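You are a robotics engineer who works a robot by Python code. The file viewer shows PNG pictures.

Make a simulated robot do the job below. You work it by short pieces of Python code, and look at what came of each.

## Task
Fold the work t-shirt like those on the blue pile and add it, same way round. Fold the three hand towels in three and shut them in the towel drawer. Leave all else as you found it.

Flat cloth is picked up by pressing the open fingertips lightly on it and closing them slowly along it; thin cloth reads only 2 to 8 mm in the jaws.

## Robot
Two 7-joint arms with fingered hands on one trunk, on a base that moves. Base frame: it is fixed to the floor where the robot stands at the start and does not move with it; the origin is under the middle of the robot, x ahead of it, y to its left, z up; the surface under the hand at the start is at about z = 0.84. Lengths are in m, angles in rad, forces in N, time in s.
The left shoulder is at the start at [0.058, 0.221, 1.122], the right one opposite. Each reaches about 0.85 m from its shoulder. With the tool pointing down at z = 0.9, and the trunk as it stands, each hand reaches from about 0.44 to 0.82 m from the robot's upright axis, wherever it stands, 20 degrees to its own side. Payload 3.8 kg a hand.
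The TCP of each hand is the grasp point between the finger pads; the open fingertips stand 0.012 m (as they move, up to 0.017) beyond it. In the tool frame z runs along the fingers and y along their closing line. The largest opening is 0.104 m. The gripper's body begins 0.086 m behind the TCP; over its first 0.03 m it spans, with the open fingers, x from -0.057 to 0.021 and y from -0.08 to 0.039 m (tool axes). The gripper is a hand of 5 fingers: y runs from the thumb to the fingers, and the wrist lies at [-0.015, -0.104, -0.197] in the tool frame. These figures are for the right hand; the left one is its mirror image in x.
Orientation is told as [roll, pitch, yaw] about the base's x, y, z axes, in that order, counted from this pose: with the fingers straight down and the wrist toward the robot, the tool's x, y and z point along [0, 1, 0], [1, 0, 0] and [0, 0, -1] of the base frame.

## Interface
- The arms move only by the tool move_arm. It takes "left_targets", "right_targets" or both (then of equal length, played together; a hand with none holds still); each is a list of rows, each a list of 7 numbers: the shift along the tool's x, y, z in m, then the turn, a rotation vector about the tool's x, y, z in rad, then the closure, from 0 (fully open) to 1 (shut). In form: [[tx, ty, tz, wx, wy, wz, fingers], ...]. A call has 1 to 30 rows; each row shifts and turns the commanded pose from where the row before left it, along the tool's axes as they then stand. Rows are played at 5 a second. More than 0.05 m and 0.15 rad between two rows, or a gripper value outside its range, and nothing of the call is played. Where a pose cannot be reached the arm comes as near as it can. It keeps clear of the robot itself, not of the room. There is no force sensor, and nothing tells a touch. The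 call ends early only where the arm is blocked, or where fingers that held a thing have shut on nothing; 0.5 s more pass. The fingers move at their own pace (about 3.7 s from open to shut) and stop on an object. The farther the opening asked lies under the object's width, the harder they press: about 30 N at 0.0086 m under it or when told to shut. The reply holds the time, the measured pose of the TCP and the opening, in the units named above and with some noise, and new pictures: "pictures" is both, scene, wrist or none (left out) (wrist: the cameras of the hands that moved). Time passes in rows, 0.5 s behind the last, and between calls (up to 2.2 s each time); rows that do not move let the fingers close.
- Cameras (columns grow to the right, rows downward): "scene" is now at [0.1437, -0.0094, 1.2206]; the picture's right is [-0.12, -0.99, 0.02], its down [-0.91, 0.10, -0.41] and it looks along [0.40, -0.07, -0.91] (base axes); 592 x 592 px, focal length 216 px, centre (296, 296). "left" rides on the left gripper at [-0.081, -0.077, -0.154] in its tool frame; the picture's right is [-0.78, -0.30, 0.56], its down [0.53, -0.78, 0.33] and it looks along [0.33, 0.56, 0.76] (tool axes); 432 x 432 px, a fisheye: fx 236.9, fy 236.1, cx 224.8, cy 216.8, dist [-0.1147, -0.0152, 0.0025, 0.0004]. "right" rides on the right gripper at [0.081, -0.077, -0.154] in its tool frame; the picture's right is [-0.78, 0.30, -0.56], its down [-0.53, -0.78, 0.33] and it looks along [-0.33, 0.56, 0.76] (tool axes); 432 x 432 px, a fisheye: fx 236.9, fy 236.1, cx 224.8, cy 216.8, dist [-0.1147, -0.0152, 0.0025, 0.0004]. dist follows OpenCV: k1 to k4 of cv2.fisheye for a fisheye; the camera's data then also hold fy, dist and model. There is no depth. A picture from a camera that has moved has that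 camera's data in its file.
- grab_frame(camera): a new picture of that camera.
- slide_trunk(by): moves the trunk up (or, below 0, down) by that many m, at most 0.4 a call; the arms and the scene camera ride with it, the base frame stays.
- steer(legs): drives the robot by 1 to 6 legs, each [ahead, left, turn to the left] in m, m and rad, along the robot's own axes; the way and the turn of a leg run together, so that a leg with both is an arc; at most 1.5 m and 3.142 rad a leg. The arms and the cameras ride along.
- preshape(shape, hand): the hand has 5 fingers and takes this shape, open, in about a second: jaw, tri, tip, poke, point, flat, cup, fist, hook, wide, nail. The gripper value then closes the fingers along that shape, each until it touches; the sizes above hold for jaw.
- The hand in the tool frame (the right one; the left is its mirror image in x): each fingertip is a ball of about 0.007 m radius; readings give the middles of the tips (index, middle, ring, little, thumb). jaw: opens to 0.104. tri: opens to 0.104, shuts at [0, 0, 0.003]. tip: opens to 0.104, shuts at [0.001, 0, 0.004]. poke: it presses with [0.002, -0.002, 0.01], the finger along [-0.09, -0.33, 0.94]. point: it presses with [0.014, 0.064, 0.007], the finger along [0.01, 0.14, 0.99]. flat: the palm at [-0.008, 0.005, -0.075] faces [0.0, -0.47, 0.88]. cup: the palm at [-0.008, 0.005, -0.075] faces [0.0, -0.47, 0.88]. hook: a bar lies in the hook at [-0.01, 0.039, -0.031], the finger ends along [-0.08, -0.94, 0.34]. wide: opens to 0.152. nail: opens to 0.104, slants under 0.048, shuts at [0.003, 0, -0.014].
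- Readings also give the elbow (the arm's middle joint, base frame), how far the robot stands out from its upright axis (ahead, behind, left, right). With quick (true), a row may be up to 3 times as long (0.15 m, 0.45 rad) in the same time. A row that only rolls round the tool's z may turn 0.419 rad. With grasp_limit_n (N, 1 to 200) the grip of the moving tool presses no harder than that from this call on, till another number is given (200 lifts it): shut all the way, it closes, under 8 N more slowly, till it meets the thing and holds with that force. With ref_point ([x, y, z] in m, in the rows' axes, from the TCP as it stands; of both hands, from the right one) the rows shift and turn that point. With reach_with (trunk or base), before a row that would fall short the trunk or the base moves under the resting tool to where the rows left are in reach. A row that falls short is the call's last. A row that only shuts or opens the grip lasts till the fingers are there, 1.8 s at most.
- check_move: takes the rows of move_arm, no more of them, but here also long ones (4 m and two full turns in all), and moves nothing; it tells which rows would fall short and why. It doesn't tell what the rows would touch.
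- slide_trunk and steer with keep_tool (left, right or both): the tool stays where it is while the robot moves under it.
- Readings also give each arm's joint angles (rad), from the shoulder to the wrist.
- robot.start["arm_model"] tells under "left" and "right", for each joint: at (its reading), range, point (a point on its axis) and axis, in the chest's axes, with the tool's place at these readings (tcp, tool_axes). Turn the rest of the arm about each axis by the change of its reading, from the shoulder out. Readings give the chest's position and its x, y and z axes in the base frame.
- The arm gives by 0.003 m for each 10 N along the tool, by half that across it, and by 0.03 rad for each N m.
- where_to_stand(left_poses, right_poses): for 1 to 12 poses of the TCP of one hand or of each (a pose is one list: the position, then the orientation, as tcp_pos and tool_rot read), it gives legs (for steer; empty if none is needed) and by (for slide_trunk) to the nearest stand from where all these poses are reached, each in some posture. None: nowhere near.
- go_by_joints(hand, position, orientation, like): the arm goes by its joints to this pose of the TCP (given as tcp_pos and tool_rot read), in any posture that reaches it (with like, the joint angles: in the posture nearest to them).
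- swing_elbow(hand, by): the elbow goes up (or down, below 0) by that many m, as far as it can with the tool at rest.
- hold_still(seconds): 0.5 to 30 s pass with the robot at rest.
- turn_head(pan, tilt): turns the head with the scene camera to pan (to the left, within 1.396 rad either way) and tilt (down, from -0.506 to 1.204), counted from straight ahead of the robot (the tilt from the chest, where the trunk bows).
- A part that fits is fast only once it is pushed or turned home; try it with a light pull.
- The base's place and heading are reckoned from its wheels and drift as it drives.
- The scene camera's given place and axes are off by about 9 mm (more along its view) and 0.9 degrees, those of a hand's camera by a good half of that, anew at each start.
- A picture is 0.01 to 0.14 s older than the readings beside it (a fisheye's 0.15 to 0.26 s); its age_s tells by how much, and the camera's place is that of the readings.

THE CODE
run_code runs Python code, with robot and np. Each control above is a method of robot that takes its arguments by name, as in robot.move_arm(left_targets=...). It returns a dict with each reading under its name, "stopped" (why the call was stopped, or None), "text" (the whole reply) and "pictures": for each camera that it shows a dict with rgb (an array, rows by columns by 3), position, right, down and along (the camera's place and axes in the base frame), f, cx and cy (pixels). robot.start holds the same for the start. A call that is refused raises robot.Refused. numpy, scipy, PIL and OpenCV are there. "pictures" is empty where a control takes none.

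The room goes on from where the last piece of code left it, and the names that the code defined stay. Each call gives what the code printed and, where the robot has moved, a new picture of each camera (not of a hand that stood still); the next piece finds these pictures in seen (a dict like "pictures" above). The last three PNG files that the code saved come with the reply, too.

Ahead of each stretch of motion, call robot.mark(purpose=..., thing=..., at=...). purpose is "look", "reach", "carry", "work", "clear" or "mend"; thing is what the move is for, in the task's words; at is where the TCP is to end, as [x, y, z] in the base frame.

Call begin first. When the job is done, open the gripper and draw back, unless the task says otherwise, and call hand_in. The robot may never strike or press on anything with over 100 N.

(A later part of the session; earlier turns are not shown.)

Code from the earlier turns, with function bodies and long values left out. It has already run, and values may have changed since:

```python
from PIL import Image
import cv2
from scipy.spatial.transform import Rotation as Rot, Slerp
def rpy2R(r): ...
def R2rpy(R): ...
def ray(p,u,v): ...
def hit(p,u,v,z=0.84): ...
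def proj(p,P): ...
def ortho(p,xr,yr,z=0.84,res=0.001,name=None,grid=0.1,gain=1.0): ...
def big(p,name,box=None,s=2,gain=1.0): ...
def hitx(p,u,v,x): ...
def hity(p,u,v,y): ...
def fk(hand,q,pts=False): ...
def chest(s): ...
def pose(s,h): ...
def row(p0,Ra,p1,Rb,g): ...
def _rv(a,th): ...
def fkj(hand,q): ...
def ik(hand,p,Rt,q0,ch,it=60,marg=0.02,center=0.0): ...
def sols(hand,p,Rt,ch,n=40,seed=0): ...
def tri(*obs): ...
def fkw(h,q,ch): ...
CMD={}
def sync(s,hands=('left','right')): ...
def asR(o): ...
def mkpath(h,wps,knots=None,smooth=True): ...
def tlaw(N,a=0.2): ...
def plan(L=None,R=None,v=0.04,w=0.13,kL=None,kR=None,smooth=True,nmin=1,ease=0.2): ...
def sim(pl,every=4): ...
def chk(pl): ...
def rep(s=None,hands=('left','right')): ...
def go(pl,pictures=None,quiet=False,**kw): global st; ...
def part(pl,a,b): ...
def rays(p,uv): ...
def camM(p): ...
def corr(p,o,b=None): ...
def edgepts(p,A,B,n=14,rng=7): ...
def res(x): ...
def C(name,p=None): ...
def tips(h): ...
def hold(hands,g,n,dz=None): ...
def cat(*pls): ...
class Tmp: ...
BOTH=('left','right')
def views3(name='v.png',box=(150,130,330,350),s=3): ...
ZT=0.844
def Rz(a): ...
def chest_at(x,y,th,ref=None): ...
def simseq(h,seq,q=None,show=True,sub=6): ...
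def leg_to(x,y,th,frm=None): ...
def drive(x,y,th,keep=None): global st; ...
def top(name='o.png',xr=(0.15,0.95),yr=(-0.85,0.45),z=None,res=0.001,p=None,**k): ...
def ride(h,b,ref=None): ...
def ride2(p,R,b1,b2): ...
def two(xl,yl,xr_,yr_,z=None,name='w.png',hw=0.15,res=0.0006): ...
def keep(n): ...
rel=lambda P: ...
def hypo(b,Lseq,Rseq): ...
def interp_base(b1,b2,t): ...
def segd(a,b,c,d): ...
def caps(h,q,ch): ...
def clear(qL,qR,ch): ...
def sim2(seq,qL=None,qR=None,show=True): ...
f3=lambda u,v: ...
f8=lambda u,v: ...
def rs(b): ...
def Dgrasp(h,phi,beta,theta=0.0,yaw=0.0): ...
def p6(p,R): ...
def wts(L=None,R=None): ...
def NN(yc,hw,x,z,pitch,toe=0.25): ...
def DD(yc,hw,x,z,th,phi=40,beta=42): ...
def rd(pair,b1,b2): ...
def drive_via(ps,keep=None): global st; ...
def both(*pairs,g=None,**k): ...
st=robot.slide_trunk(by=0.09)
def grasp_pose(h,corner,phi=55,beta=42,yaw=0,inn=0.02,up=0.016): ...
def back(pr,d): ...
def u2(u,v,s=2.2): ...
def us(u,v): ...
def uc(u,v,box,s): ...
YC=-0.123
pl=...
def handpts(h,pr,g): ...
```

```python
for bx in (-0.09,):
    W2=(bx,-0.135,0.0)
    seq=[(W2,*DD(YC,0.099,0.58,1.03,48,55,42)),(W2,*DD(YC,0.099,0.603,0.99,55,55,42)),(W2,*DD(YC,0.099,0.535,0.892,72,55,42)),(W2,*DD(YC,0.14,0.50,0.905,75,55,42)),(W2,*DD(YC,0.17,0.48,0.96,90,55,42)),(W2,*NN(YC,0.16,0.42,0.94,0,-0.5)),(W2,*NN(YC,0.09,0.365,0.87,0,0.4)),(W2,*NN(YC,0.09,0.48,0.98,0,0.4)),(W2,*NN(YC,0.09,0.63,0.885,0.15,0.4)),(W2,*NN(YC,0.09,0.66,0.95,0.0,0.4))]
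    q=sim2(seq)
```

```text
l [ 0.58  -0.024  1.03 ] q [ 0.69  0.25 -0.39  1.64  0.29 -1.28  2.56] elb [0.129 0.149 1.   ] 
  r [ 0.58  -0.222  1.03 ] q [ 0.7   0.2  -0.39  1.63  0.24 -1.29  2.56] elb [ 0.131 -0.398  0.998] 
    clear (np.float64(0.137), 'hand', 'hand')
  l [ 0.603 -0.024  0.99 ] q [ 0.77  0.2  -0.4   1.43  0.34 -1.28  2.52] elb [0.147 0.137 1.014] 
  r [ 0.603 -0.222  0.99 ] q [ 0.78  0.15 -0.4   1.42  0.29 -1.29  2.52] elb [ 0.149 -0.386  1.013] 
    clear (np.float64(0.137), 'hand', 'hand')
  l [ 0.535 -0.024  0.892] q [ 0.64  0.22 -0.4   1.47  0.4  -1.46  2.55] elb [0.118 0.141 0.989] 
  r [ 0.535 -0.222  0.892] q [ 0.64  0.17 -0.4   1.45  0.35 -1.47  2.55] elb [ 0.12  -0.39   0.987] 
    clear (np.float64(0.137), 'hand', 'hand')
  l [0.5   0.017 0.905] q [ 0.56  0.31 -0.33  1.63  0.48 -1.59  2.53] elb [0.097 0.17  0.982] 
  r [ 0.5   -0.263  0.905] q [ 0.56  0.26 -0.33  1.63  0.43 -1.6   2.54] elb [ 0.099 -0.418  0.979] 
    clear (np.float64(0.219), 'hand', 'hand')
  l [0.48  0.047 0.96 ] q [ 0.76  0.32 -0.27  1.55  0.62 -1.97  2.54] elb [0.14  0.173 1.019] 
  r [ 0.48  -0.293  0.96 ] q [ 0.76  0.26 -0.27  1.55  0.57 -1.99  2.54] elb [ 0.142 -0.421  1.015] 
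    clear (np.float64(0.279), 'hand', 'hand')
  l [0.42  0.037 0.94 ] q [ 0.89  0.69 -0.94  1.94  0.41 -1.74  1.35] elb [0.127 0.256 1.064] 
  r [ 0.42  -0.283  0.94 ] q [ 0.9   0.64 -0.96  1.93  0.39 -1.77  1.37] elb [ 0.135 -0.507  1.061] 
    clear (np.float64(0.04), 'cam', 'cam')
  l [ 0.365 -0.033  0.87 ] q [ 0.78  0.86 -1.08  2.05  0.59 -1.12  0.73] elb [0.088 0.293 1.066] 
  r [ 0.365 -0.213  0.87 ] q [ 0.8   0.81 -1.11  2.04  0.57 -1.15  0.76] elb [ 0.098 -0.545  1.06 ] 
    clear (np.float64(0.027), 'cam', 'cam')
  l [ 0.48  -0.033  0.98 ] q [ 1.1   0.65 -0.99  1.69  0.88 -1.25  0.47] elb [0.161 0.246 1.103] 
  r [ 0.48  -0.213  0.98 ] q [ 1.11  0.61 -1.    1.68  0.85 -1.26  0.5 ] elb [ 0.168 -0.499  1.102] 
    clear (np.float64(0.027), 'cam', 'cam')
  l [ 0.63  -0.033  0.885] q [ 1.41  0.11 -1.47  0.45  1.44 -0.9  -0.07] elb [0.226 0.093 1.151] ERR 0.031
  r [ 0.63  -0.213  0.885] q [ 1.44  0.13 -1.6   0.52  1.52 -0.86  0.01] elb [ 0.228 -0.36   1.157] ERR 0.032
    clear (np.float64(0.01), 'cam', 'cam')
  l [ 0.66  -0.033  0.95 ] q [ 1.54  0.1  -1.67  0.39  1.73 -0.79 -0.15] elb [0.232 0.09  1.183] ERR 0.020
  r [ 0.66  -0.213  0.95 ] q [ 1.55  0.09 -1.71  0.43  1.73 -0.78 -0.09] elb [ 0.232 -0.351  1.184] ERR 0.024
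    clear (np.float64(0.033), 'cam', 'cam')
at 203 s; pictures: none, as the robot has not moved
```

```python
pl=both(DD(YC,0.099,0.596,0.99,49,55,42),DD(YC,0.099,0.578,0.94,54,55,42),DD(YC,0.099,0.530,0.896,62,55,42),g=1.0,v=0.016)
sim(pl,2); ok=chk(pl)
print(handpts('right',DD(YC,0.099,0.53,0.896,62,55,42)[1],1.0).round(3)); print(handpts('right',DD(YC,0.099,0.53,0.896,62,55,42)[1],0.75).round(3))
```

```text
left 12 rows
  1 [ 0.591 -0.024  1.011] q [ 1.08  0.08 -0.39  0.86  0.35 -0.95  2.37] elb [0.091 0.098 1.083] wr [0.41 0.03 1.13] 
  3 [ 0.595 -0.024  0.983] q [ 1.09  0.06 -0.4   0.74  0.36 -0.88  2.34] elb [0.093 0.092 1.087] wr [0.416 0.03  1.105] 
  5 [ 0.585 -0.024  0.953] q [ 1.06  0.06 -0.4   0.74  0.37 -0.89  2.34] elb [0.089 0.092 1.079] wr [0.412 0.03  1.085] 
  7 [ 0.57  -0.024  0.929] q [ 1.01  0.07 -0.4   0.78  0.37 -0.94  2.36] elb [0.082 0.094 1.067] wr [0.405 0.03  1.07 ] 
  9 [ 0.548 -0.024  0.908] q [ 0.95  0.09 -0.4   0.87  0.37 -1.02  2.38] elb [0.071 0.1   1.05 ] wr [0.393 0.03  1.059] 
  11 [ 0.53  -0.024  0.896] q [ 0.89  0.11 -0.41  0.96  0.38 -1.09  2.4 ] elb [0.062 0.106 1.038] wr [0.382 0.03  1.055] 
right 12 rows
  1 [ 0.591 -0.222  1.011] q [ 1.09  0.03 -0.4   0.82  0.3  -0.94  2.41] elb [ 0.093 -0.354  1.087] wr [ 0.41  -0.276  1.13 ] 
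  3 [ 0.595 -0.222  0.983] q [ 1.11  0.   -0.4   0.7   0.31 -0.87  2.38] elb [ 0.095 -0.347  1.092] wr [ 0.416 -0.276  1.106] 
  5 [ 0.585 -0.222  0.953] q [ 1.08  0.   -0.4   0.7   0.32 -0.88  2.38] elb [ 0.091 -0.347  1.084] wr [ 0.412 -0.276  1.085] 
  7 [ 0.57  -0.222  0.929] q [ 1.03  0.01 -0.4   0.74  0.32 -0.93  2.39] elb [ 0.084 -0.35   1.071] wr [ 0.405 -0.276  1.07 ] 
  9 [ 0.548 -0.222  0.908] q [ 0.96  0.03 -0.4   0.84  0.32 -1.01  2.41] elb [ 0.073 -0.356  1.053] wr [ 0.393 -0.276  1.059] 
  11 [ 0.53  -0.222  0.896] q [ 0.91  0.05 -0.41  0.93  0.32 -1.08  2.43] elb [ 0.064 -0.361  1.04 ] wr [ 0.382 -0.276  1.055] 
CHECK: every row is in reach
[[ 0.537 -0.227  0.891]
 [ 0.525 -0.217  0.884]
 [ 0.51  -0.21   0.879]
 [ 0.489 -0.212  0.877]
 [ 0.532 -0.216  0.902]
 [ 0.461 -0.244  0.868]
 [ 0.511 -0.275  0.883]
 [ 0.435 -0.262  0.885]
 [ 0.481 -0.32   1.052]
 [ 0.382 -0.276  1.054]]
[[ 0.537 -0.234  0.88 ]
 [ 0.525 -0.224  0.873]
 [ 0.51  -0.217  0.868]
 [ 0.489 -0.219  0.867]
 [ 0.532 -0.209  0.912]
 [ 0.461 -0.247  0.863]
 [ 0.512 -0.278  0.878]
 [ 0.435 -0.262  0.885]
 [ 0.481 -0.32   1.052]
 [ 0.382 -0.276  1.054]]
at 203 s; pictures: scene
```

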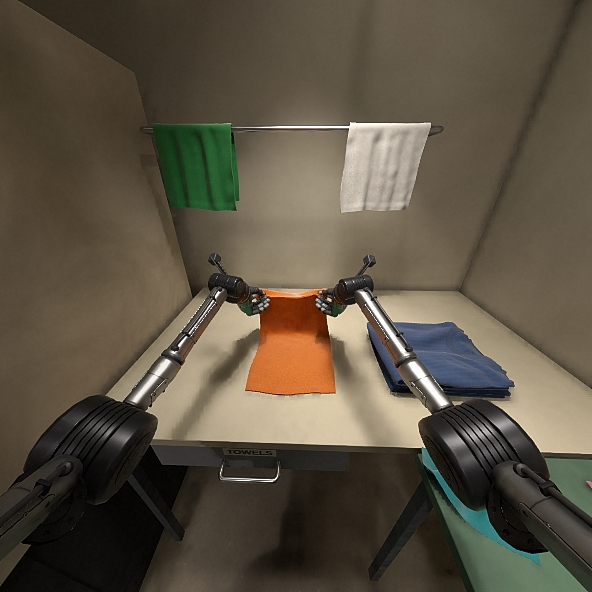

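```python
pl=both(DD(YC,0.099,0.596,0.99,49,55,42),DD(YC,0.099,0.580,0.94,55,55,42),DD(YC,0.099,0.533,0.896,64,55,42),g=1.0,v=0.016)
robot.mark(purpose='work',thing='orange hand towel',at=[0.533,YC+0.099,0.896])
go(pl,pictures='both'); keep('o_f1')
top('o.png',(0.15,0.8),(-0.5,0.2),res=0.0008,grid=0.05)
two(0.55,0.0,0.55,-0.25,hw=0.18,res=0.0007)
```

```text
t 206.5 stopped None base [-0.2006, -0.1391, -0.002] chest [-0.2098, -0.136, 1.2194] out [0.75, 0.36, 0.34, 0.34]
  left [0.5321, -0.0244, 0.8965] [-0.711, 0.988, 1.611] w 0.0012 elb [0.069, 0.1019, 1.0471] q [0.934, 0.101, -0.412, 0.906, 0.391, -1.115, 2.402] dev [-0.001 -0.     0.001]
  right [0.5336, -0.2218, 0.8971] [0.714, 0.991, -1.604] w 0.0 elb [0.072, -0.358, 1.0509] q [0.953, 0.042, -0.41, 0.862, 0.347, -1.101, 2.421] dev [0.001 0.    0.001]
at 207 s; pictures: scene, right, left, o.png, w.png
```

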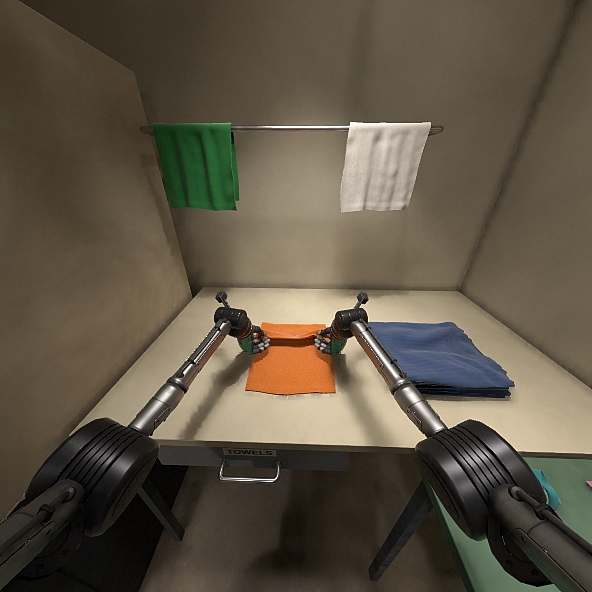

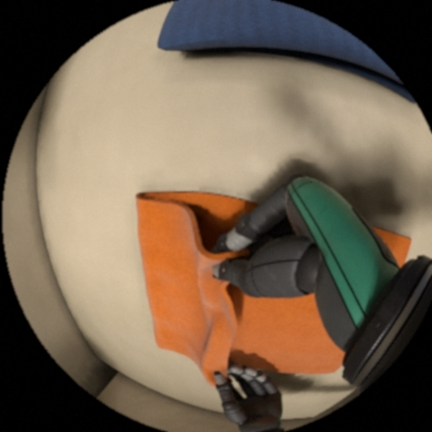

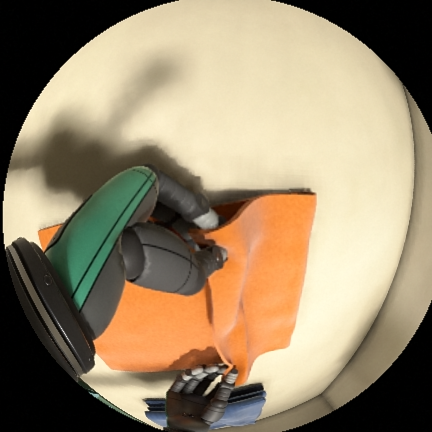

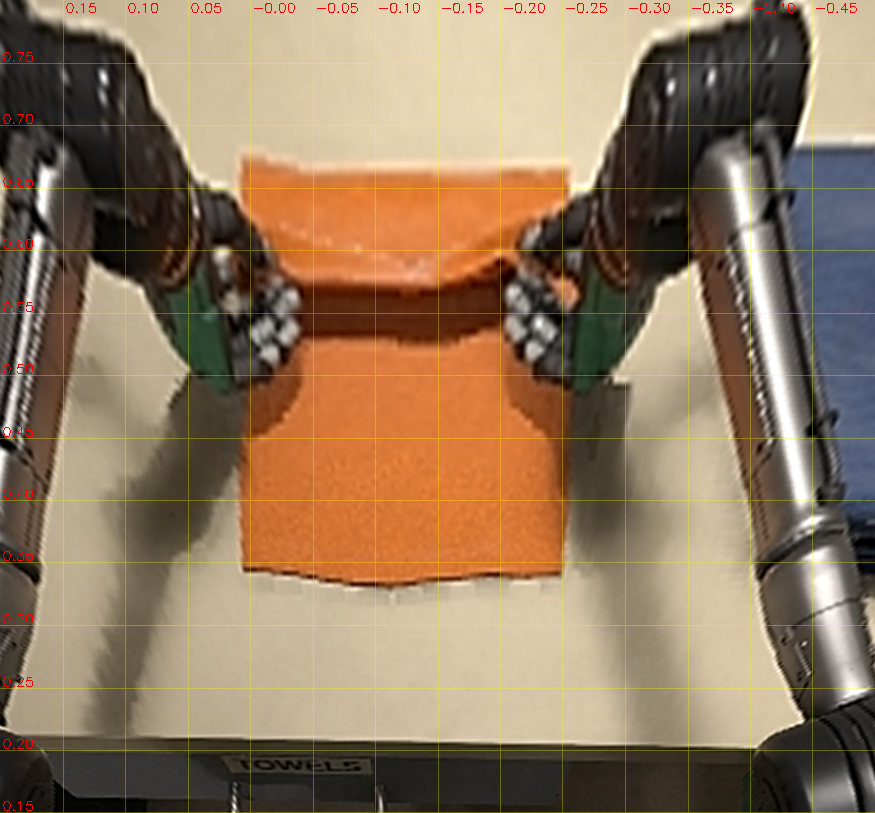

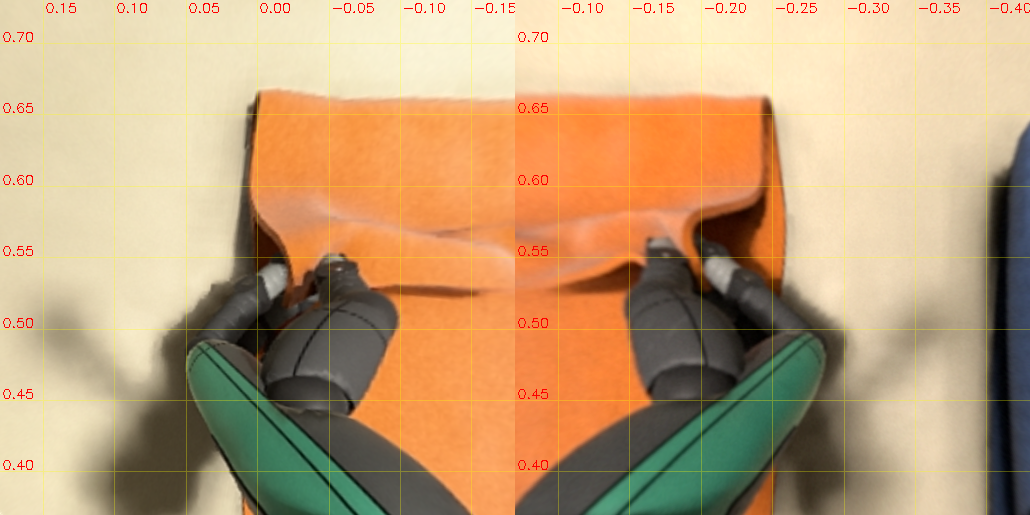

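```python
def audit(pl,every=3,show=True):
    ch=chest(st); q={h:np.array(st[h+'_joint angles']) for h in BOTH}; N=len(next(iter(pl.values()))[0]); mc=(9,); E={h:[] for h in BOTH}; emax=0
    for i in range(N):
        s=''
        for h in BOTH:
            p,R,g=pl[h][1][i] if h in pl else CMD[h]
            q[h],e,P=ik(h,p,R,q[h],ch); E[h].append(P[3]); emax=max(emax,e)
            hp=handpts(h,(p,R),g)
            s+=' %s %s g%.2f q %s elb %s low %.3f'%(h[0],np.round(p,3),g,q[h].round(2),np.round(P[3],2),hp[:,2].min()-0.007)
        c=clear(q['left'],q['right'],ch); mc=min(mc,c)
        if show and (i%every==every-1 or i==N-1): print(i,s,c[0])
    L,R_=np.array(E['left']),np.array(E['right'])
    print('rows',N,'minclear',mc,'err %.4f'%emax,'Lelb ymax %.3f zmin %.3f'%(L[:,1].max(),L[:,2].min()),'Relb ymin %.3f zmin %.3f'%(R_[:,1].min(),R_[:,2].min()))
def slerpR(A,B,u): return A@Rot.from_rotvec(u*Rot.from_matrix(A.T@B).as_rotvec()).as_matrix()
def mid(a,b,u,x,hw,z,yc): return tuple((np.array([x,yc+s*hw,z]),slerpR(asR(a[i][1]),asR(b[i][1]),u)) for i,s in ((0,1),(1,-1)))
YT=-0.122
A=DD(YT,0.15,0.49,0.905,66,55,42); B=NN(YT,0.09,0.372,0.872,0,0.4)
with Tmp() as T:
    T.add(both(DD(YT,0.101,0.522,0.894,65,55,42),g=0.75,nmin=5,ease=0.1))
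    T.add(both(A,mid(A,B,0.25,0.45,0.17,0.935,YT),mid(A,B,0.6,0.41,0.165,0.94,YT),mid(A,B,0.88,0.38,0.125,0.91,YT),B,g=[0.72,0.62,0.58,0.58,0.58],kn=[0.17,0.38,0.62,0.83,1],v=0.025,w=0.145))
pl=T.pl; audit(pl,2)
```

```text
1  l [ 0.529 -0.023  0.895] g0.90 q [ 0.92  0.11 -0.41  0.93  0.4  -1.13  2.4 ] elb [0.07 0.1  1.04] low 0.861 r [ 0.529 -0.222  0.895] g0.90 q [ 0.93  0.05 -0.41  0.89  0.34 -1.12  2.43] elb [ 0.07 -0.36  1.05] low 0.861 0.139
3  l [ 0.524 -0.022  0.894] g0.80 q [ 0.91  0.12 -0.41  0.96  0.4  -1.14  2.41] elb [0.06 0.11 1.04] low 0.859 r [ 0.524 -0.223  0.894] g0.80 q [ 0.92  0.05 -0.41  0.92  0.34 -1.14  2.44] elb [ 0.07 -0.36  1.04] low 0.859 0.14
5  l [ 0.52  -0.017  0.894] g0.75 q [ 0.89  0.13 -0.4   0.99  0.4  -1.16  2.41] elb [0.06 0.11 1.04] low 0.859 r [ 0.52  -0.227  0.894] g0.75 q [ 0.9   0.07 -0.41  0.96  0.35 -1.16  2.44] elb [ 0.06 -0.37  1.04] low 0.859 0.15
7  l [ 0.512 -0.002  0.896] g0.74 q [ 0.85  0.17 -0.39  1.06  0.42 -1.2   2.4 ] elb [0.05 0.12 1.03] low 0.861 r [ 0.512 -0.242  0.896] g0.74 q [ 0.86  0.11 -0.39  1.04  0.36 -1.19  2.43] elb [ 0.06 -0.38  1.03] low 0.861 0.179
9  l [0.5   0.018 0.901] g0.73 q [ 0.81  0.22 -0.37  1.15  0.45 -1.24  2.39] elb [0.04 0.14 1.02] low 0.865 r [ 0.5   -0.262  0.901] g0.73 q [ 0.81  0.16 -0.37  1.14  0.39 -1.24  2.42] elb [ 0.05 -0.39  1.02] low 0.865 0.218
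11  l [0.486 0.031 0.907] g0.71 q [ 0.76  0.26 -0.35  1.25  0.47 -1.29  2.38] elb [0.03 0.15 1.01] low 0.872 r [ 0.486 -0.275  0.907] g0.71 q [ 0.77  0.2  -0.36  1.24  0.41 -1.3   2.41] elb [ 0.04 -0.41  1.01] low 0.872 0.246
13  l [0.472 0.041 0.919] g0.68 q [ 0.74  0.33 -0.37  1.33  0.52 -1.32  2.23] elb [0.03 0.17 1.01] low 0.881 r [ 0.472 -0.285  0.919] g0.68 q [ 0.75  0.27 -0.38  1.33  0.46 -1.33  2.26] elb [ 0.03 -0.43  1.01] low 0.881 0.274
15  l [0.458 0.047 0.931] g0.64 q [ 0.74  0.42 -0.4   1.4   0.59 -1.32  1.99] elb [0.02 0.19 1.02] low 0.892 r [ 0.458 -0.291  0.931] g0.64 q [ 0.75  0.36 -0.42  1.4   0.53 -1.34  2.02] elb [ 0.02 -0.45  1.02] low 0.892 0.299
17  l [0.445 0.048 0.936] g0.62 q [ 0.74  0.48 -0.44  1.45  0.64 -1.31  1.77] elb [0.02 0.21 1.03] low 0.898 r [ 0.445 -0.292  0.936] g0.62 q [ 0.75  0.42 -0.46  1.46  0.58 -1.32  1.8 ] elb [ 0.02 -0.46  1.02] low 0.898 0.31
19  l [0.432 0.047 0.938] g0.60 q [ 0.75  0.54 -0.49  1.49  0.69 -1.29  1.54] elb [0.01 0.22 1.03] low 0.903 r [ 0.432 -0.291  0.938] g0.60 q [ 0.76  0.48 -0.51  1.49  0.63 -1.31  1.58] elb [ 0.02 -0.48  1.03] low 0.903 0.315
21  l [0.42  0.045 0.94 ] g0.59 q [ 0.77  0.59 -0.54  1.52  0.73 -1.26  1.31] elb [0.01 0.23 1.04] low 0.909 r [ 0.42  -0.289  0.94 ] g0.59 q [ 0.78  0.53 -0.56  1.53  0.68 -1.28  1.35] elb [ 0.02 -0.49  1.04] low 0.909 0.281
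23  l [0.409 0.043 0.94 ] g0.58 q [ 0.79  0.63 -0.59  1.56  0.77 -1.24  1.09] elb [0.01 0.24 1.05] low 0.914 r [ 0.409 -0.287  0.94 ] g0.58 q [ 0.8   0.57 -0.62  1.56  0.71 -1.26  1.13] elb [ 0.02 -0.5   1.04] low 0.914 0.238
25  l [0.397 0.033 0.934] g0.58 q [ 0.8   0.65 -0.65  1.59  0.78 -1.21  0.88] elb [0.01 0.25 1.05] low 0.913 r [ 0.397 -0.277  0.934] g0.58 q [ 0.82  0.59 -0.68  1.59  0.73 -1.24  0.92] elb [ 0.02 -0.5   1.05] low 0.913 0.188
27  l [0.386 0.016 0.921] g0.58 q [ 0.82  0.65 -0.73  1.61  0.78 -1.18  0.69] elb [0.01 0.25 1.05] low 0.906 r [ 0.386 -0.26   0.921] g0.58 q [ 0.84  0.59 -0.76  1.61  0.73 -1.2   0.74] elb [ 0.02 -0.5   1.05] low 0.906 0.134
29  l [0.379 0.    0.907] g0.58 q [ 0.83  0.64 -0.79  1.62  0.76 -1.16  0.56] elb [0.02 0.24 1.05] low 0.894 r [ 0.379 -0.244  0.907] g0.58 q [ 0.86  0.58 -0.83  1.61  0.71 -1.17  0.6 ] elb [ 0.02 -0.5   1.05] low 0.894 0.094
31  l [ 0.375 -0.015  0.892] g0.58 q [ 0.84  0.62 -0.85  1.61  0.73 -1.13  0.46] elb [0.02 0.24 1.05] low 0.881 r [ 0.375 -0.229  0.892] g0.58 q [ 0.87  0.55 -0.89  1.59  0.69 -1.15  0.5 ] elb [ 0.03 -0.49  1.05] low 0.881 0.062
33  l [ 0.372 -0.026  0.88 ] g0.58 q [ 0.84  0.59 -0.89  1.59  0.71 -1.1   0.4 ] elb [0.02 0.23 1.05] low 0.868 r [ 0.372 -0.218  0.88 ] g0.58 q [ 0.87  0.53 -0.93  1.57  0.67 -1.12  0.45] elb [ 0.03 -0.48  1.05] low 0.868 0.039
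35  l [ 0.372 -0.032  0.872] g0.58 q [ 0.85  0.58 -0.91  1.58  0.7  -1.09  0.38] elb [0.02 0.22 1.04] low 0.861 r [ 0.372 -0.212  0.872] g0.58 q [ 0.87  0.51 -0.94  1.55  0.66 -1.11  0.42] elb [ 0.03 -0.48  1.04] low 0.861 0.027
rows 36 minclear (np.float64(0.027), 'cam', 'cam') err 0.0002 Lelb ymax 0.247 zmin 1.014 Relb ymin -0.505 zmin 1.012
at 207 s; pictures: none, as the robot has not moved
```

```python
robot.mark(purpose='clear',thing='orange hand towel',at=[0.48,YT+0.155,0.91])
PL=pl
go(part(PL,0,13),pictures='both')
top('o.png',(0.25,0.75),(-0.4,0.15),res=0.0007,grid=0.05)
two(0.52,0.0,0.52,-0.25,hw=0.2,res=0.0008)
```

```text
t 209.6 stopped None base [-0.2006, -0.1391, -0.002] chest [-0.2102, -0.1363, 1.2195] out [0.7, 0.36, 0.36, 0.34]
  left [0.4779, 0.0355, 0.913] [-0.677, 0.943, 1.574] w 0.0328 elb [0.028, 0.158, 1.012] q [0.744, 0.286, -0.342, 1.3, 0.471, -1.316, 2.321] dev [-0.001 -0.001  0.   ]
  right [0.479, -0.2807, 0.9128] [0.682, 0.949, -1.565] w 0.0325 elb [0.0309, -0.4129, 1.0109] q [0.75, 0.225, -0.349, 1.288, 0.422, -1.318, 2.34] dev [ 0.    -0.001  0.   ]
at 210 s; pictures: scene, right, left, o.png, w.png
```

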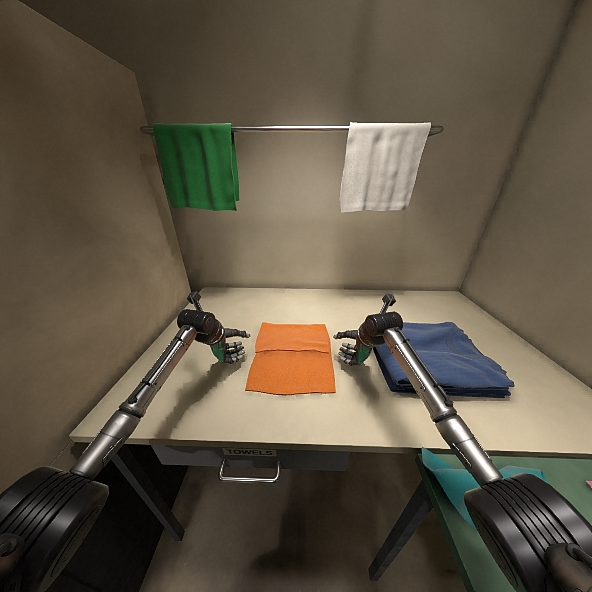

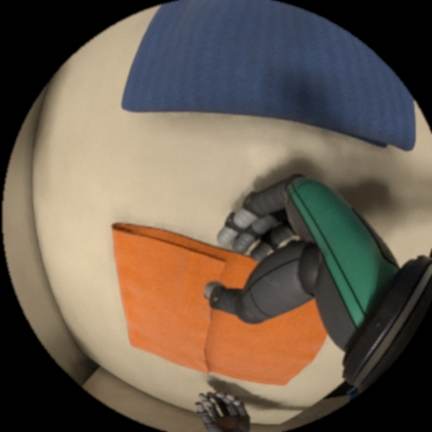

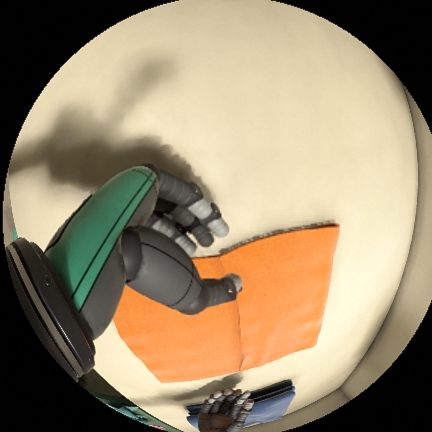

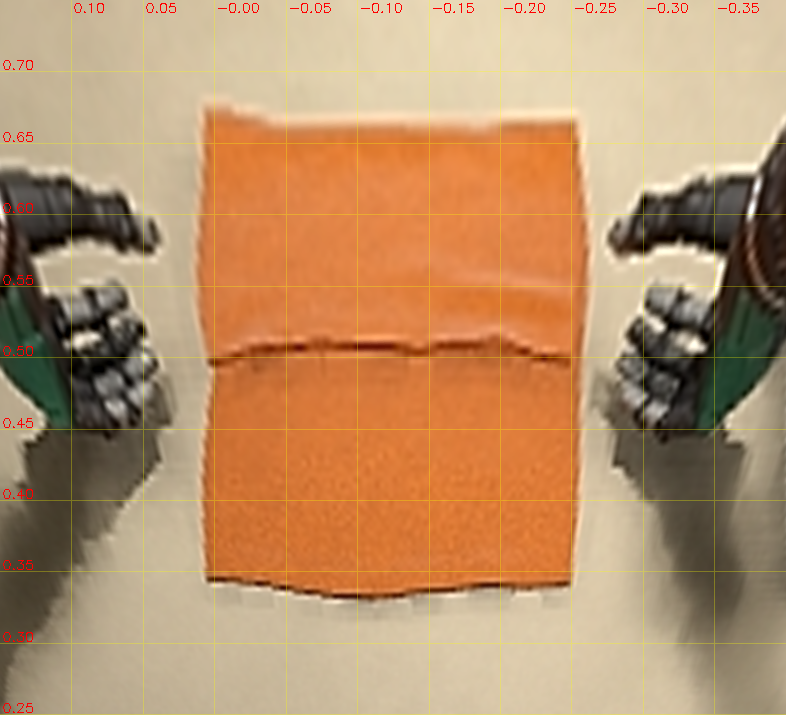

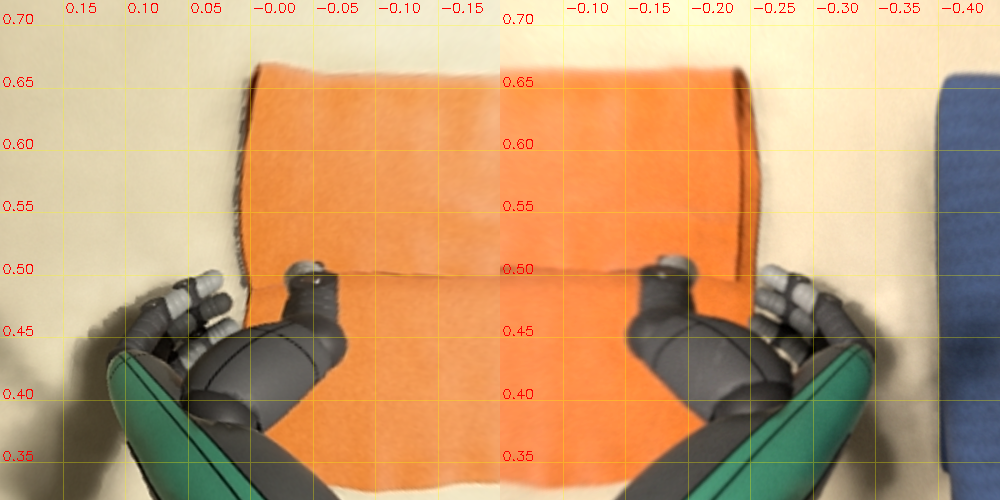

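```python
robot.mark(purpose='reach',thing='orange hand towel',at=[0.372,YT+0.09,0.872])
go(part(PL,13,36),pictures='both')
def marks(z=None,hw=0.07,res=0.00028,name='w.png'):
    out=[]
    for h in BOTH:
        p=np.array(st[h+'_tcp_pos']); a=np.array(ortho(C(h,st['pictures'][h]),(p[0]-hw,p[0]+hw),(p[1]-hw,p[1]+hw),z=z or ZT,res=res,grid=0.02,gain=1.0 if h=='left' else 1.3)).copy()
        for t in tips(h):
            u=int((p[1]+hw-t[1])/res); v=int((p[0]+hw-t[0])/res); cv2.circle(a,(u,v),int(0.007/res),(0,0,255),1)
        out.append(a)
    n=min(len(a) for a in out); Image.fromarray(np.hstack([a[:n] for a in out])).save(name)
import cv2
marks()
top('o.png',(0.25,0.75),(-0.4,0.15),res=0.0007,grid=0.05)
```

```text
t 214.7 stopped None base [-0.2006, -0.1391, -0.002] chest [-0.2097, -0.1362, 1.2191] out [0.64, 0.36, 0.44, 0.42]
  left [0.3717, -0.0324, 0.8725] [0.0, 0.004, -0.4] w 0.0432 elb [0.0228, 0.224, 1.0449] q [0.846, 0.574, -0.902, 1.581, 0.696, -1.1, 0.375] dev [-0.    -0.     0.001]
  right [0.3725, -0.2112, 0.8729] [0.0, 0.001, 0.401] w 0.0429 elb [0.0322, -0.479, 1.0419] q [0.867, 0.508, -0.932, 1.555, 0.653, -1.115, 0.415] dev [0.001 0.001 0.001]
at 215 s; pictures: scene, right, left, w.png, o.png
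```

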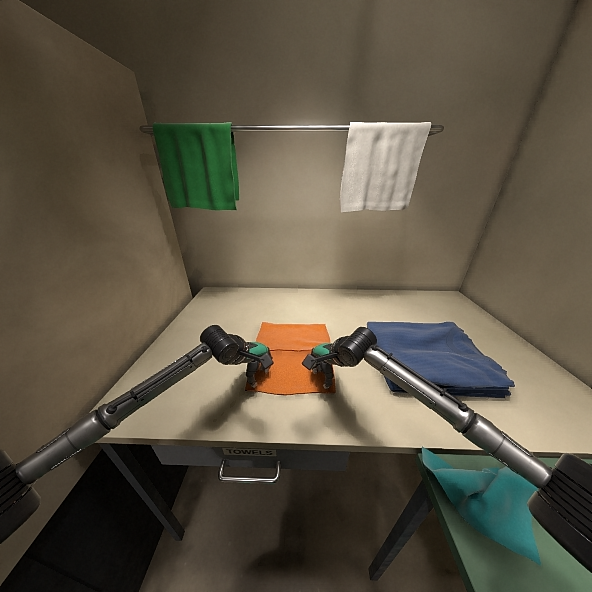

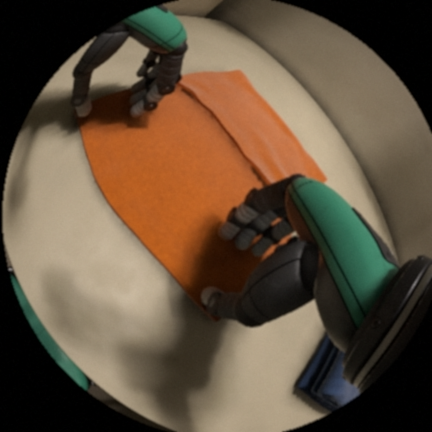

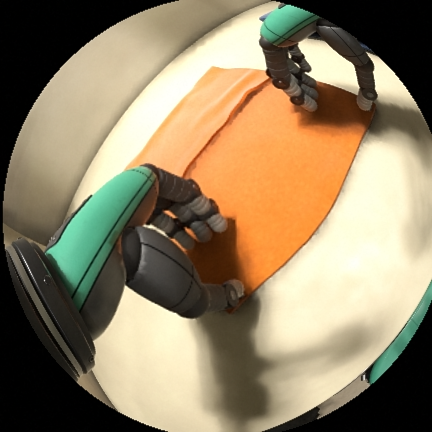

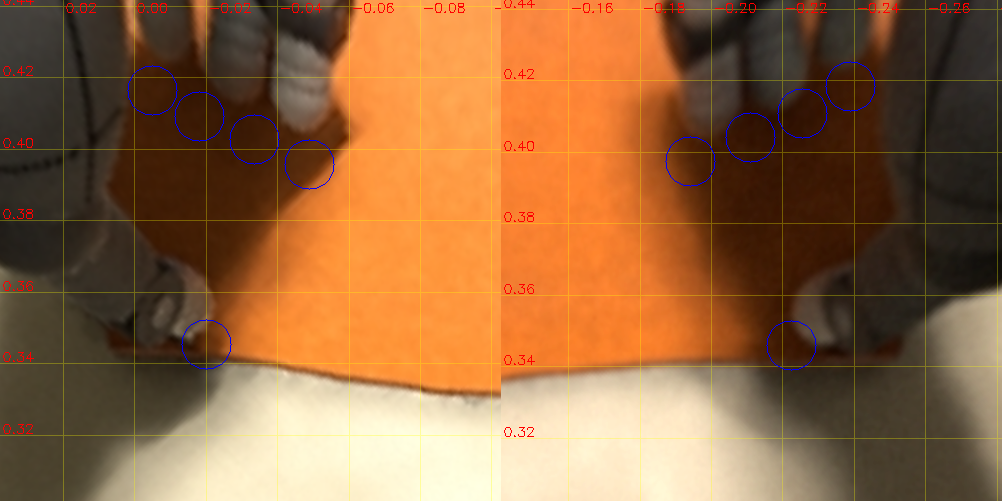

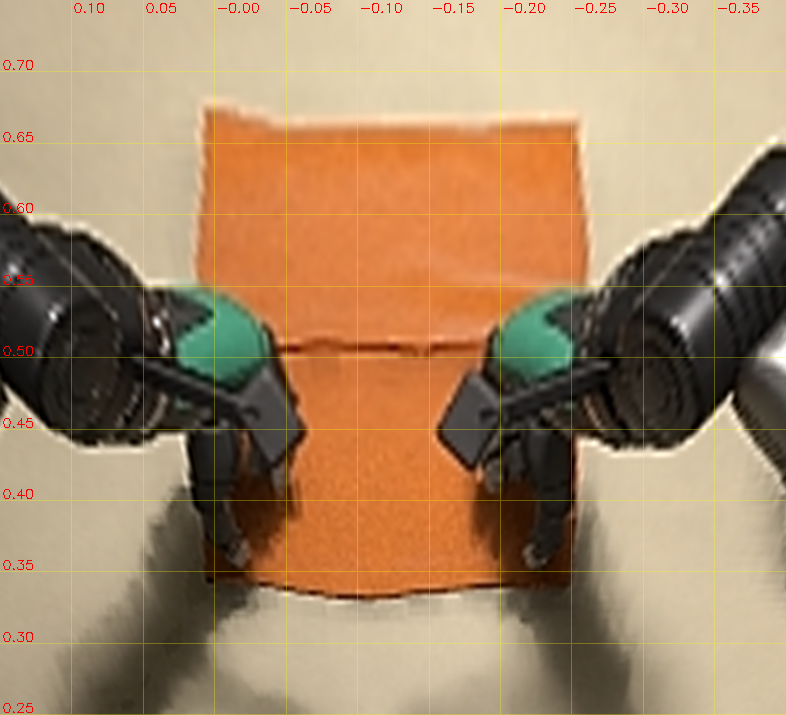

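```python
go(both(NN(YT,0.09,0.375,0.8535,0,0.4),g=0.6,v=0.008,nmin=4))
print(tips('left').round(3),tips('right').round(3))
```

```text
t 216.0 stopped None base [-0.2006, -0.1391, -0.002] chest [-0.2112, -0.1361, 1.2193] out [0.64, 0.36, 0.44, 0.42]
  left [0.3741, -0.0332, 0.8572] [0.0, -0.005, -0.4] w 0.0433 elb [0.0209, 0.22, 1.0401] q [0.827, 0.56, -0.909, 1.545, 0.679, -1.054, 0.367] dev [-0.001 -0.001  0.004]
  right [0.3761, -0.2108, 0.858] [0.0, -0.007, 0.401] w 0.0419 elb [0.0319, -0.476, 1.041] q [0.869, 0.501, -0.963, 1.511, 0.648, -1.061, 0.417] dev [0.001 0.001 0.004]
[[ 0.398 -0.05   0.853]
 [ 0.404 -0.034  0.854]
 [ 0.411 -0.019  0.857]
 [ 0.419 -0.007  0.869]
 [ 0.347 -0.022  0.855]] [[ 0.399 -0.195  0.854]
 [ 0.406 -0.21   0.854]
 [ 0.413 -0.226  0.858]
 [ 0.42  -0.237  0.87 ]
 [ 0.349 -0.222  0.855]]
at 216 s; pictures: scene, right, left
```

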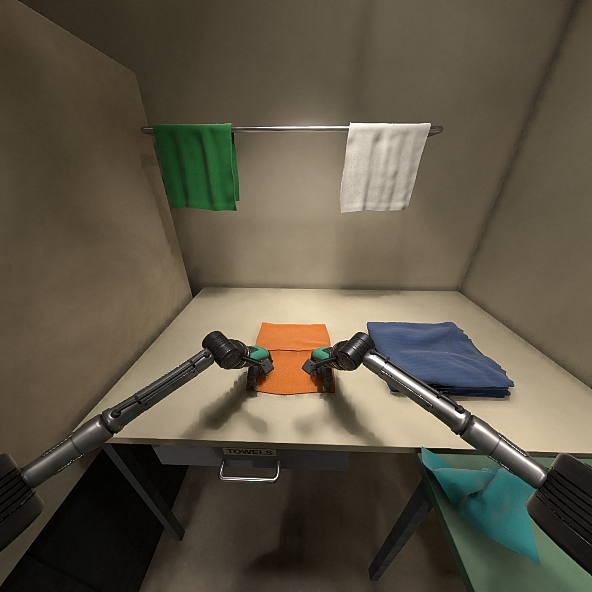

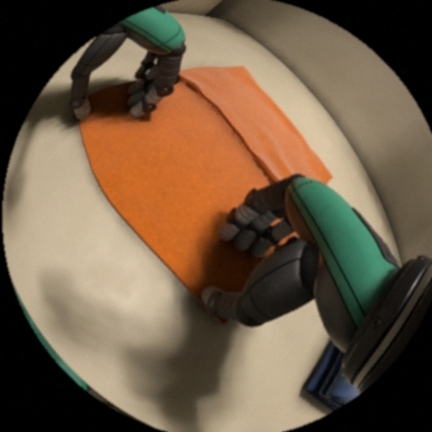

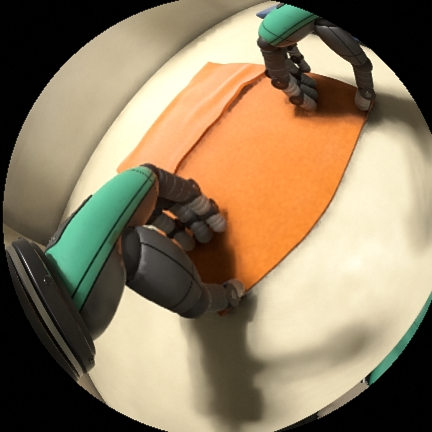

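```python
with Tmp() as T:
    T.add(hold(BOTH,1.0,10)); T.add(hold(BOTH,1.0,2))
go(T.pl,pictures='both')
big(st['pictures']['left'],'l.png',box=(140,40,400,340),s=3); big(st['pictures']['right'],'r.png',box=(40,40,300,340),s=3,gain=1.3)
top('o.png',(0.25,0.75),(-0.4,0.15),res=0.0007,grid=0.05)
```

```text
t 219.3 stopped None base [-0.2006, -0.1391, -0.002] chest [-0.2117, -0.1364, 1.2192] out [0.63, 0.36, 0.44, 0.42]
  left [0.373, -0.0344, 0.8575] [-0.004, -0.005, -0.401] w 0.0052 elb [0.0209, 0.22, 1.0401] q [0.827, 0.56, -0.909, 1.545, 0.682, -1.054, 0.365] dev [-0.002 -0.002  0.004]
  right [0.3755, -0.2102, 0.858] [0.002, -0.009, 0.401] w 0.0049 elb [0.0319, -0.476, 1.041] q [0.869, 0.501, -0.963, 1.511, 0.649, -1.059, 0.419] dev [0.001 0.002 0.004]
at 219 s; pictures: scene, right, left, l.png, r.png, o.png
```

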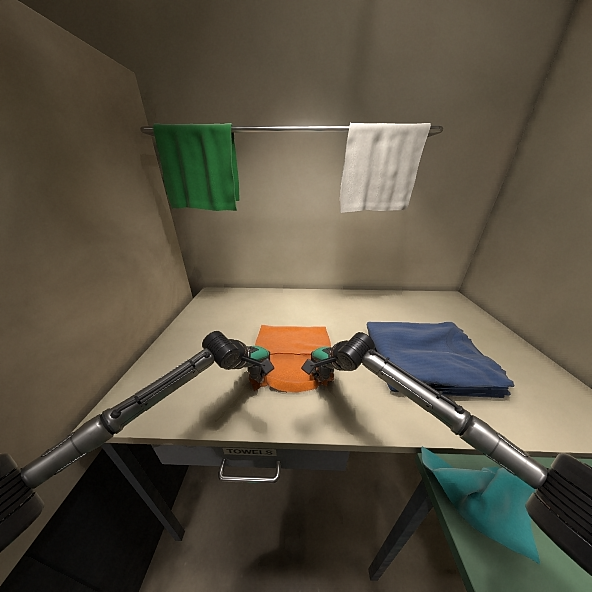

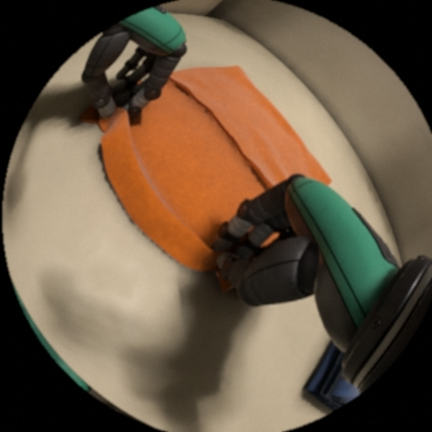

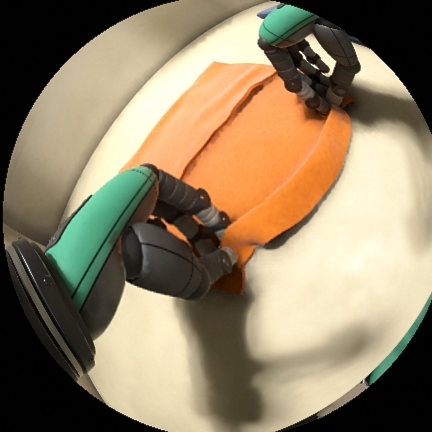

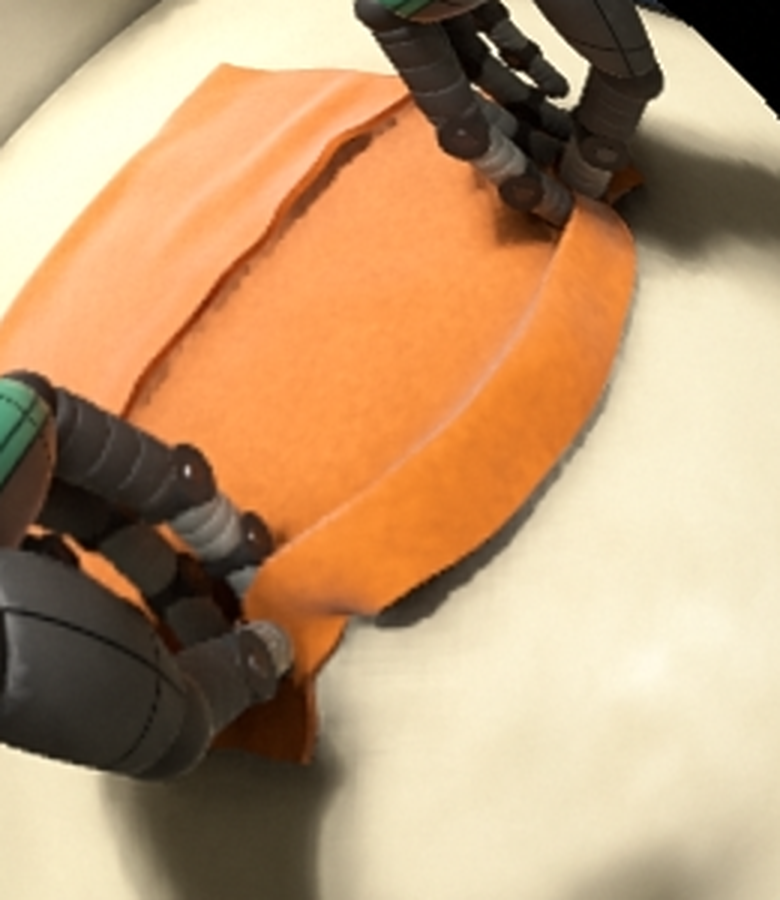

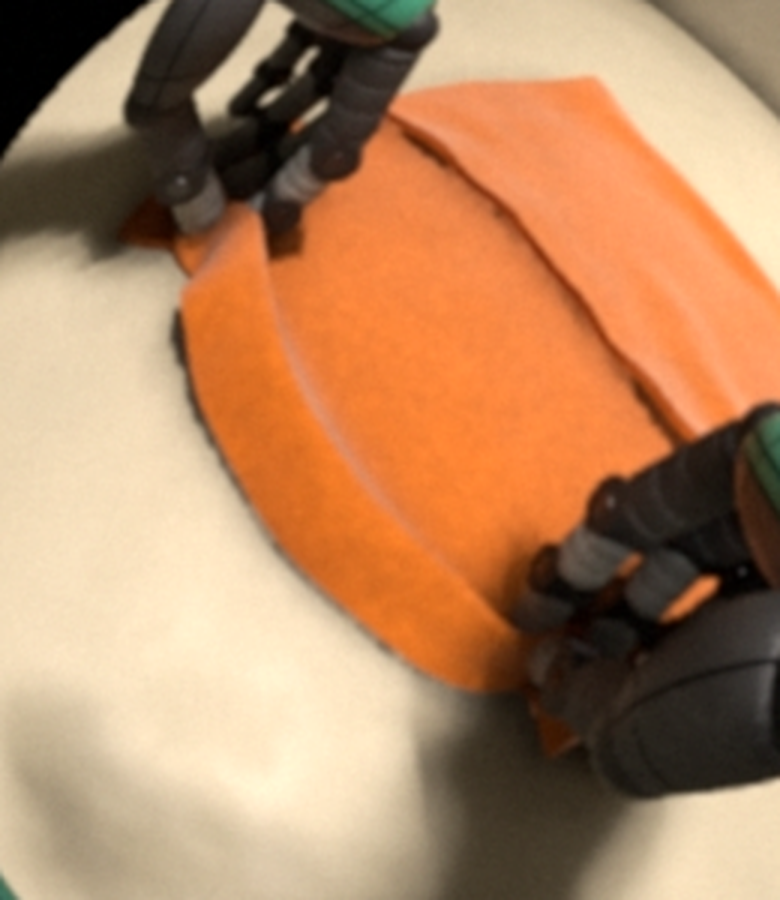

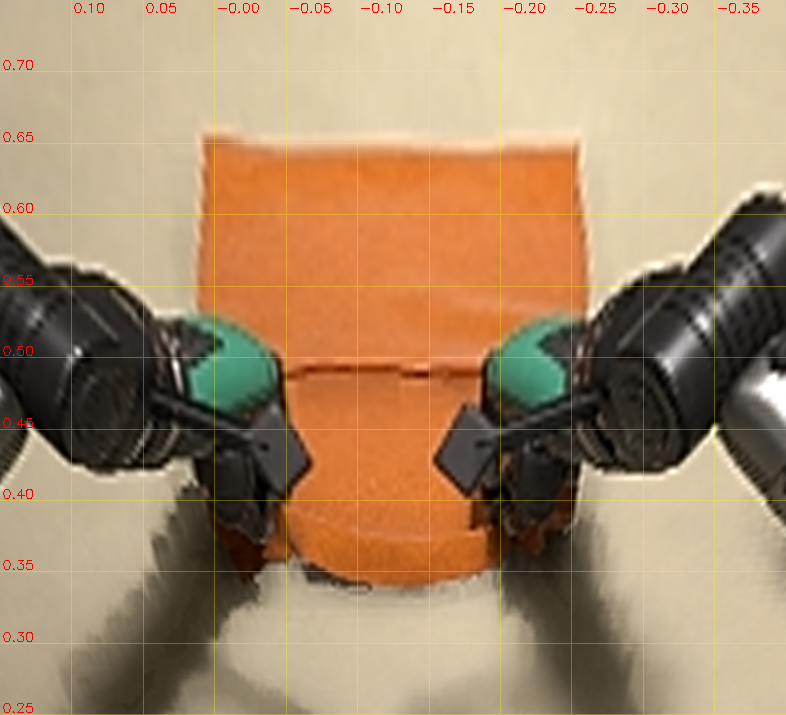

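```python
b1=tuple(st['robot x, y, heading']); b2=(b1[0]+0.10,b1[1],b1[2])
seq=[(b1,*NN(YT,0.09,0.386,0.905,0,0.4)),(b1,*NN(YT,0.09,0.428,0.946,0.05,0.4)),(b2,*NN(YT,0.09,0.528,0.946,0.05,0.4)),(b2,*NN(YT,0.09,0.572,0.908,0.1,0.4)),(b2,*NN(YT,0.09,0.587,0.88,0.1,0.4)),(b2,*NN(YT,0.09,0.635,0.872,-0.08,0.4)),(b2,*NN(YT,0.09,0.655,0.89,-0.2,0.4))]
q=sim2(seq)
```

```text
l [ 0.386 -0.032  0.905] q [ 0.91  0.55 -0.88  1.55  0.74 -1.15  0.34] elb [0.035 0.218 1.057] 
  r [ 0.386 -0.212  0.905] q [ 0.95  0.49 -0.93  1.52  0.71 -1.16  0.4 ] elb [ 0.045 -0.476  1.058] 
    clear (np.float64(0.027), 'cam', 'cam')
  l [ 0.428 -0.032  0.946] q [ 1.08  0.44 -0.87  1.32  0.82 -1.23  0.23] elb [0.071 0.187 1.087] 
  r [ 0.428 -0.212  0.946] q [ 1.11  0.38 -0.92  1.29  0.8  -1.23  0.28] elb [ 0.078 -0.444  1.09 ] 
    clear (np.float64(0.02), 'cam', 'cam')
  l [ 0.528 -0.032  0.946] q [ 1.08  0.44 -0.87  1.32  0.82 -1.23  0.23] elb [0.171 0.187 1.087] 
  r [ 0.528 -0.212  0.946] q [ 1.11  0.38 -0.92  1.29  0.8  -1.23  0.28] elb [ 0.178 -0.444  1.09 ] 
    clear (np.float64(0.02), 'cam', 'cam')
  l [ 0.572 -0.032  0.908] q [ 1.18  0.25 -0.89  0.89  0.85 -1.12  0.05] elb [0.194 0.136 1.103] 
  r [ 0.572 -0.212  0.908] q [ 1.2   0.19 -0.93  0.85  0.84 -1.1   0.09] elb [ 0.198 -0.39   1.108] 
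    clear (np.float64(0.014), 'cam', 'cam')
  l [ 0.587 -0.032  0.88 ] q [ 1.2   0.16 -0.89  0.67  0.87 -1.02 -0.05] elb [0.2   0.109 1.11 ] 
  r [ 0.587 -0.212  0.88 ] q [ 1.23  0.09 -0.93  0.6   0.86 -0.99 -0.02] elb [ 0.204 -0.361  1.116] 
    clear (np.float64(0.014), 'cam', 'cam')
  l [ 0.635 -0.032  0.872] q [ 1.32 -0.02 -0.79  0.19  1.   -0.69 -0.38] elb [0.211 0.058 1.143] ERR 0.002
  r [ 0.635 -0.212  0.872] q [ 1.32 -0.07 -0.81  0.19  0.96 -0.67 -0.31] elb [ 0.209 -0.318  1.143] ERR 0.005
    clear (np.float64(0.037), 'cam', 'cam')
  l [ 0.655 -0.032  0.89 ] q [ 1.32 -0.01 -0.73  0.19  1.05 -0.59 -0.47] elb [0.212 0.062 1.144] 
  r [ 0.655 -0.212  0.89 ] q [ 1.31 -0.06 -0.69  0.19  0.94 -0.57 -0.4 ] elb [ 0.21  -0.322  1.144] ERR 0.003
    clear (np.float64(0.05), 'cam', 'cam')
at 219 s; pictures: none, as the robot has not moved
```

```python
cs=C('scene',st['pictures']['scene']); print('leg foot',hit(cs,374,578,0.0),hit(cs,370,570,0.0))
robot.mark(purpose='work',thing='orange hand towel',at=[0.587,YT+0.09,0.88])
pl=both(NN(YT,0.091,0.384,0.90,0,0.4),NN(YT,0.092,0.425,0.943,0.03,0.42),g=1.0,v=0.016)
if go(pl,pictures='both'):
    big(st['pictures']['left'],'l.png',box=(120,20,420,360),s=2.6)
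```

```text
leg foot [ 0.154 -0.45   0.   ] [ 0.173 -0.44   0.   ]
t 222.3 stopped None base [-0.2006, -0.1391, -0.002] chest [-0.2098, -0.1362, 1.2192] out [0.68, 0.36, 0.41, 0.4]
  left [0.4246, -0.0301, 0.9437] [0.004, 0.028, -0.417] w 0.0046 elb [0.0662, 0.1939, 1.08] q [1.051, 0.461, -0.857, 1.368, 0.815, -1.216, 0.223] dev [-0.    -0.     0.001]
  right [0.4251, -0.2134, 0.9439] [0.004, 0.024, 0.421] w 0.0036 elb [0.0731, -0.4509, 1.0829] q [1.079, 0.403, -0.897, 1.337, 0.798, -1.208, 0.264] dev [0.    0.001 0.001]
at 222 s; pictures: scene, right, left, l.png
```

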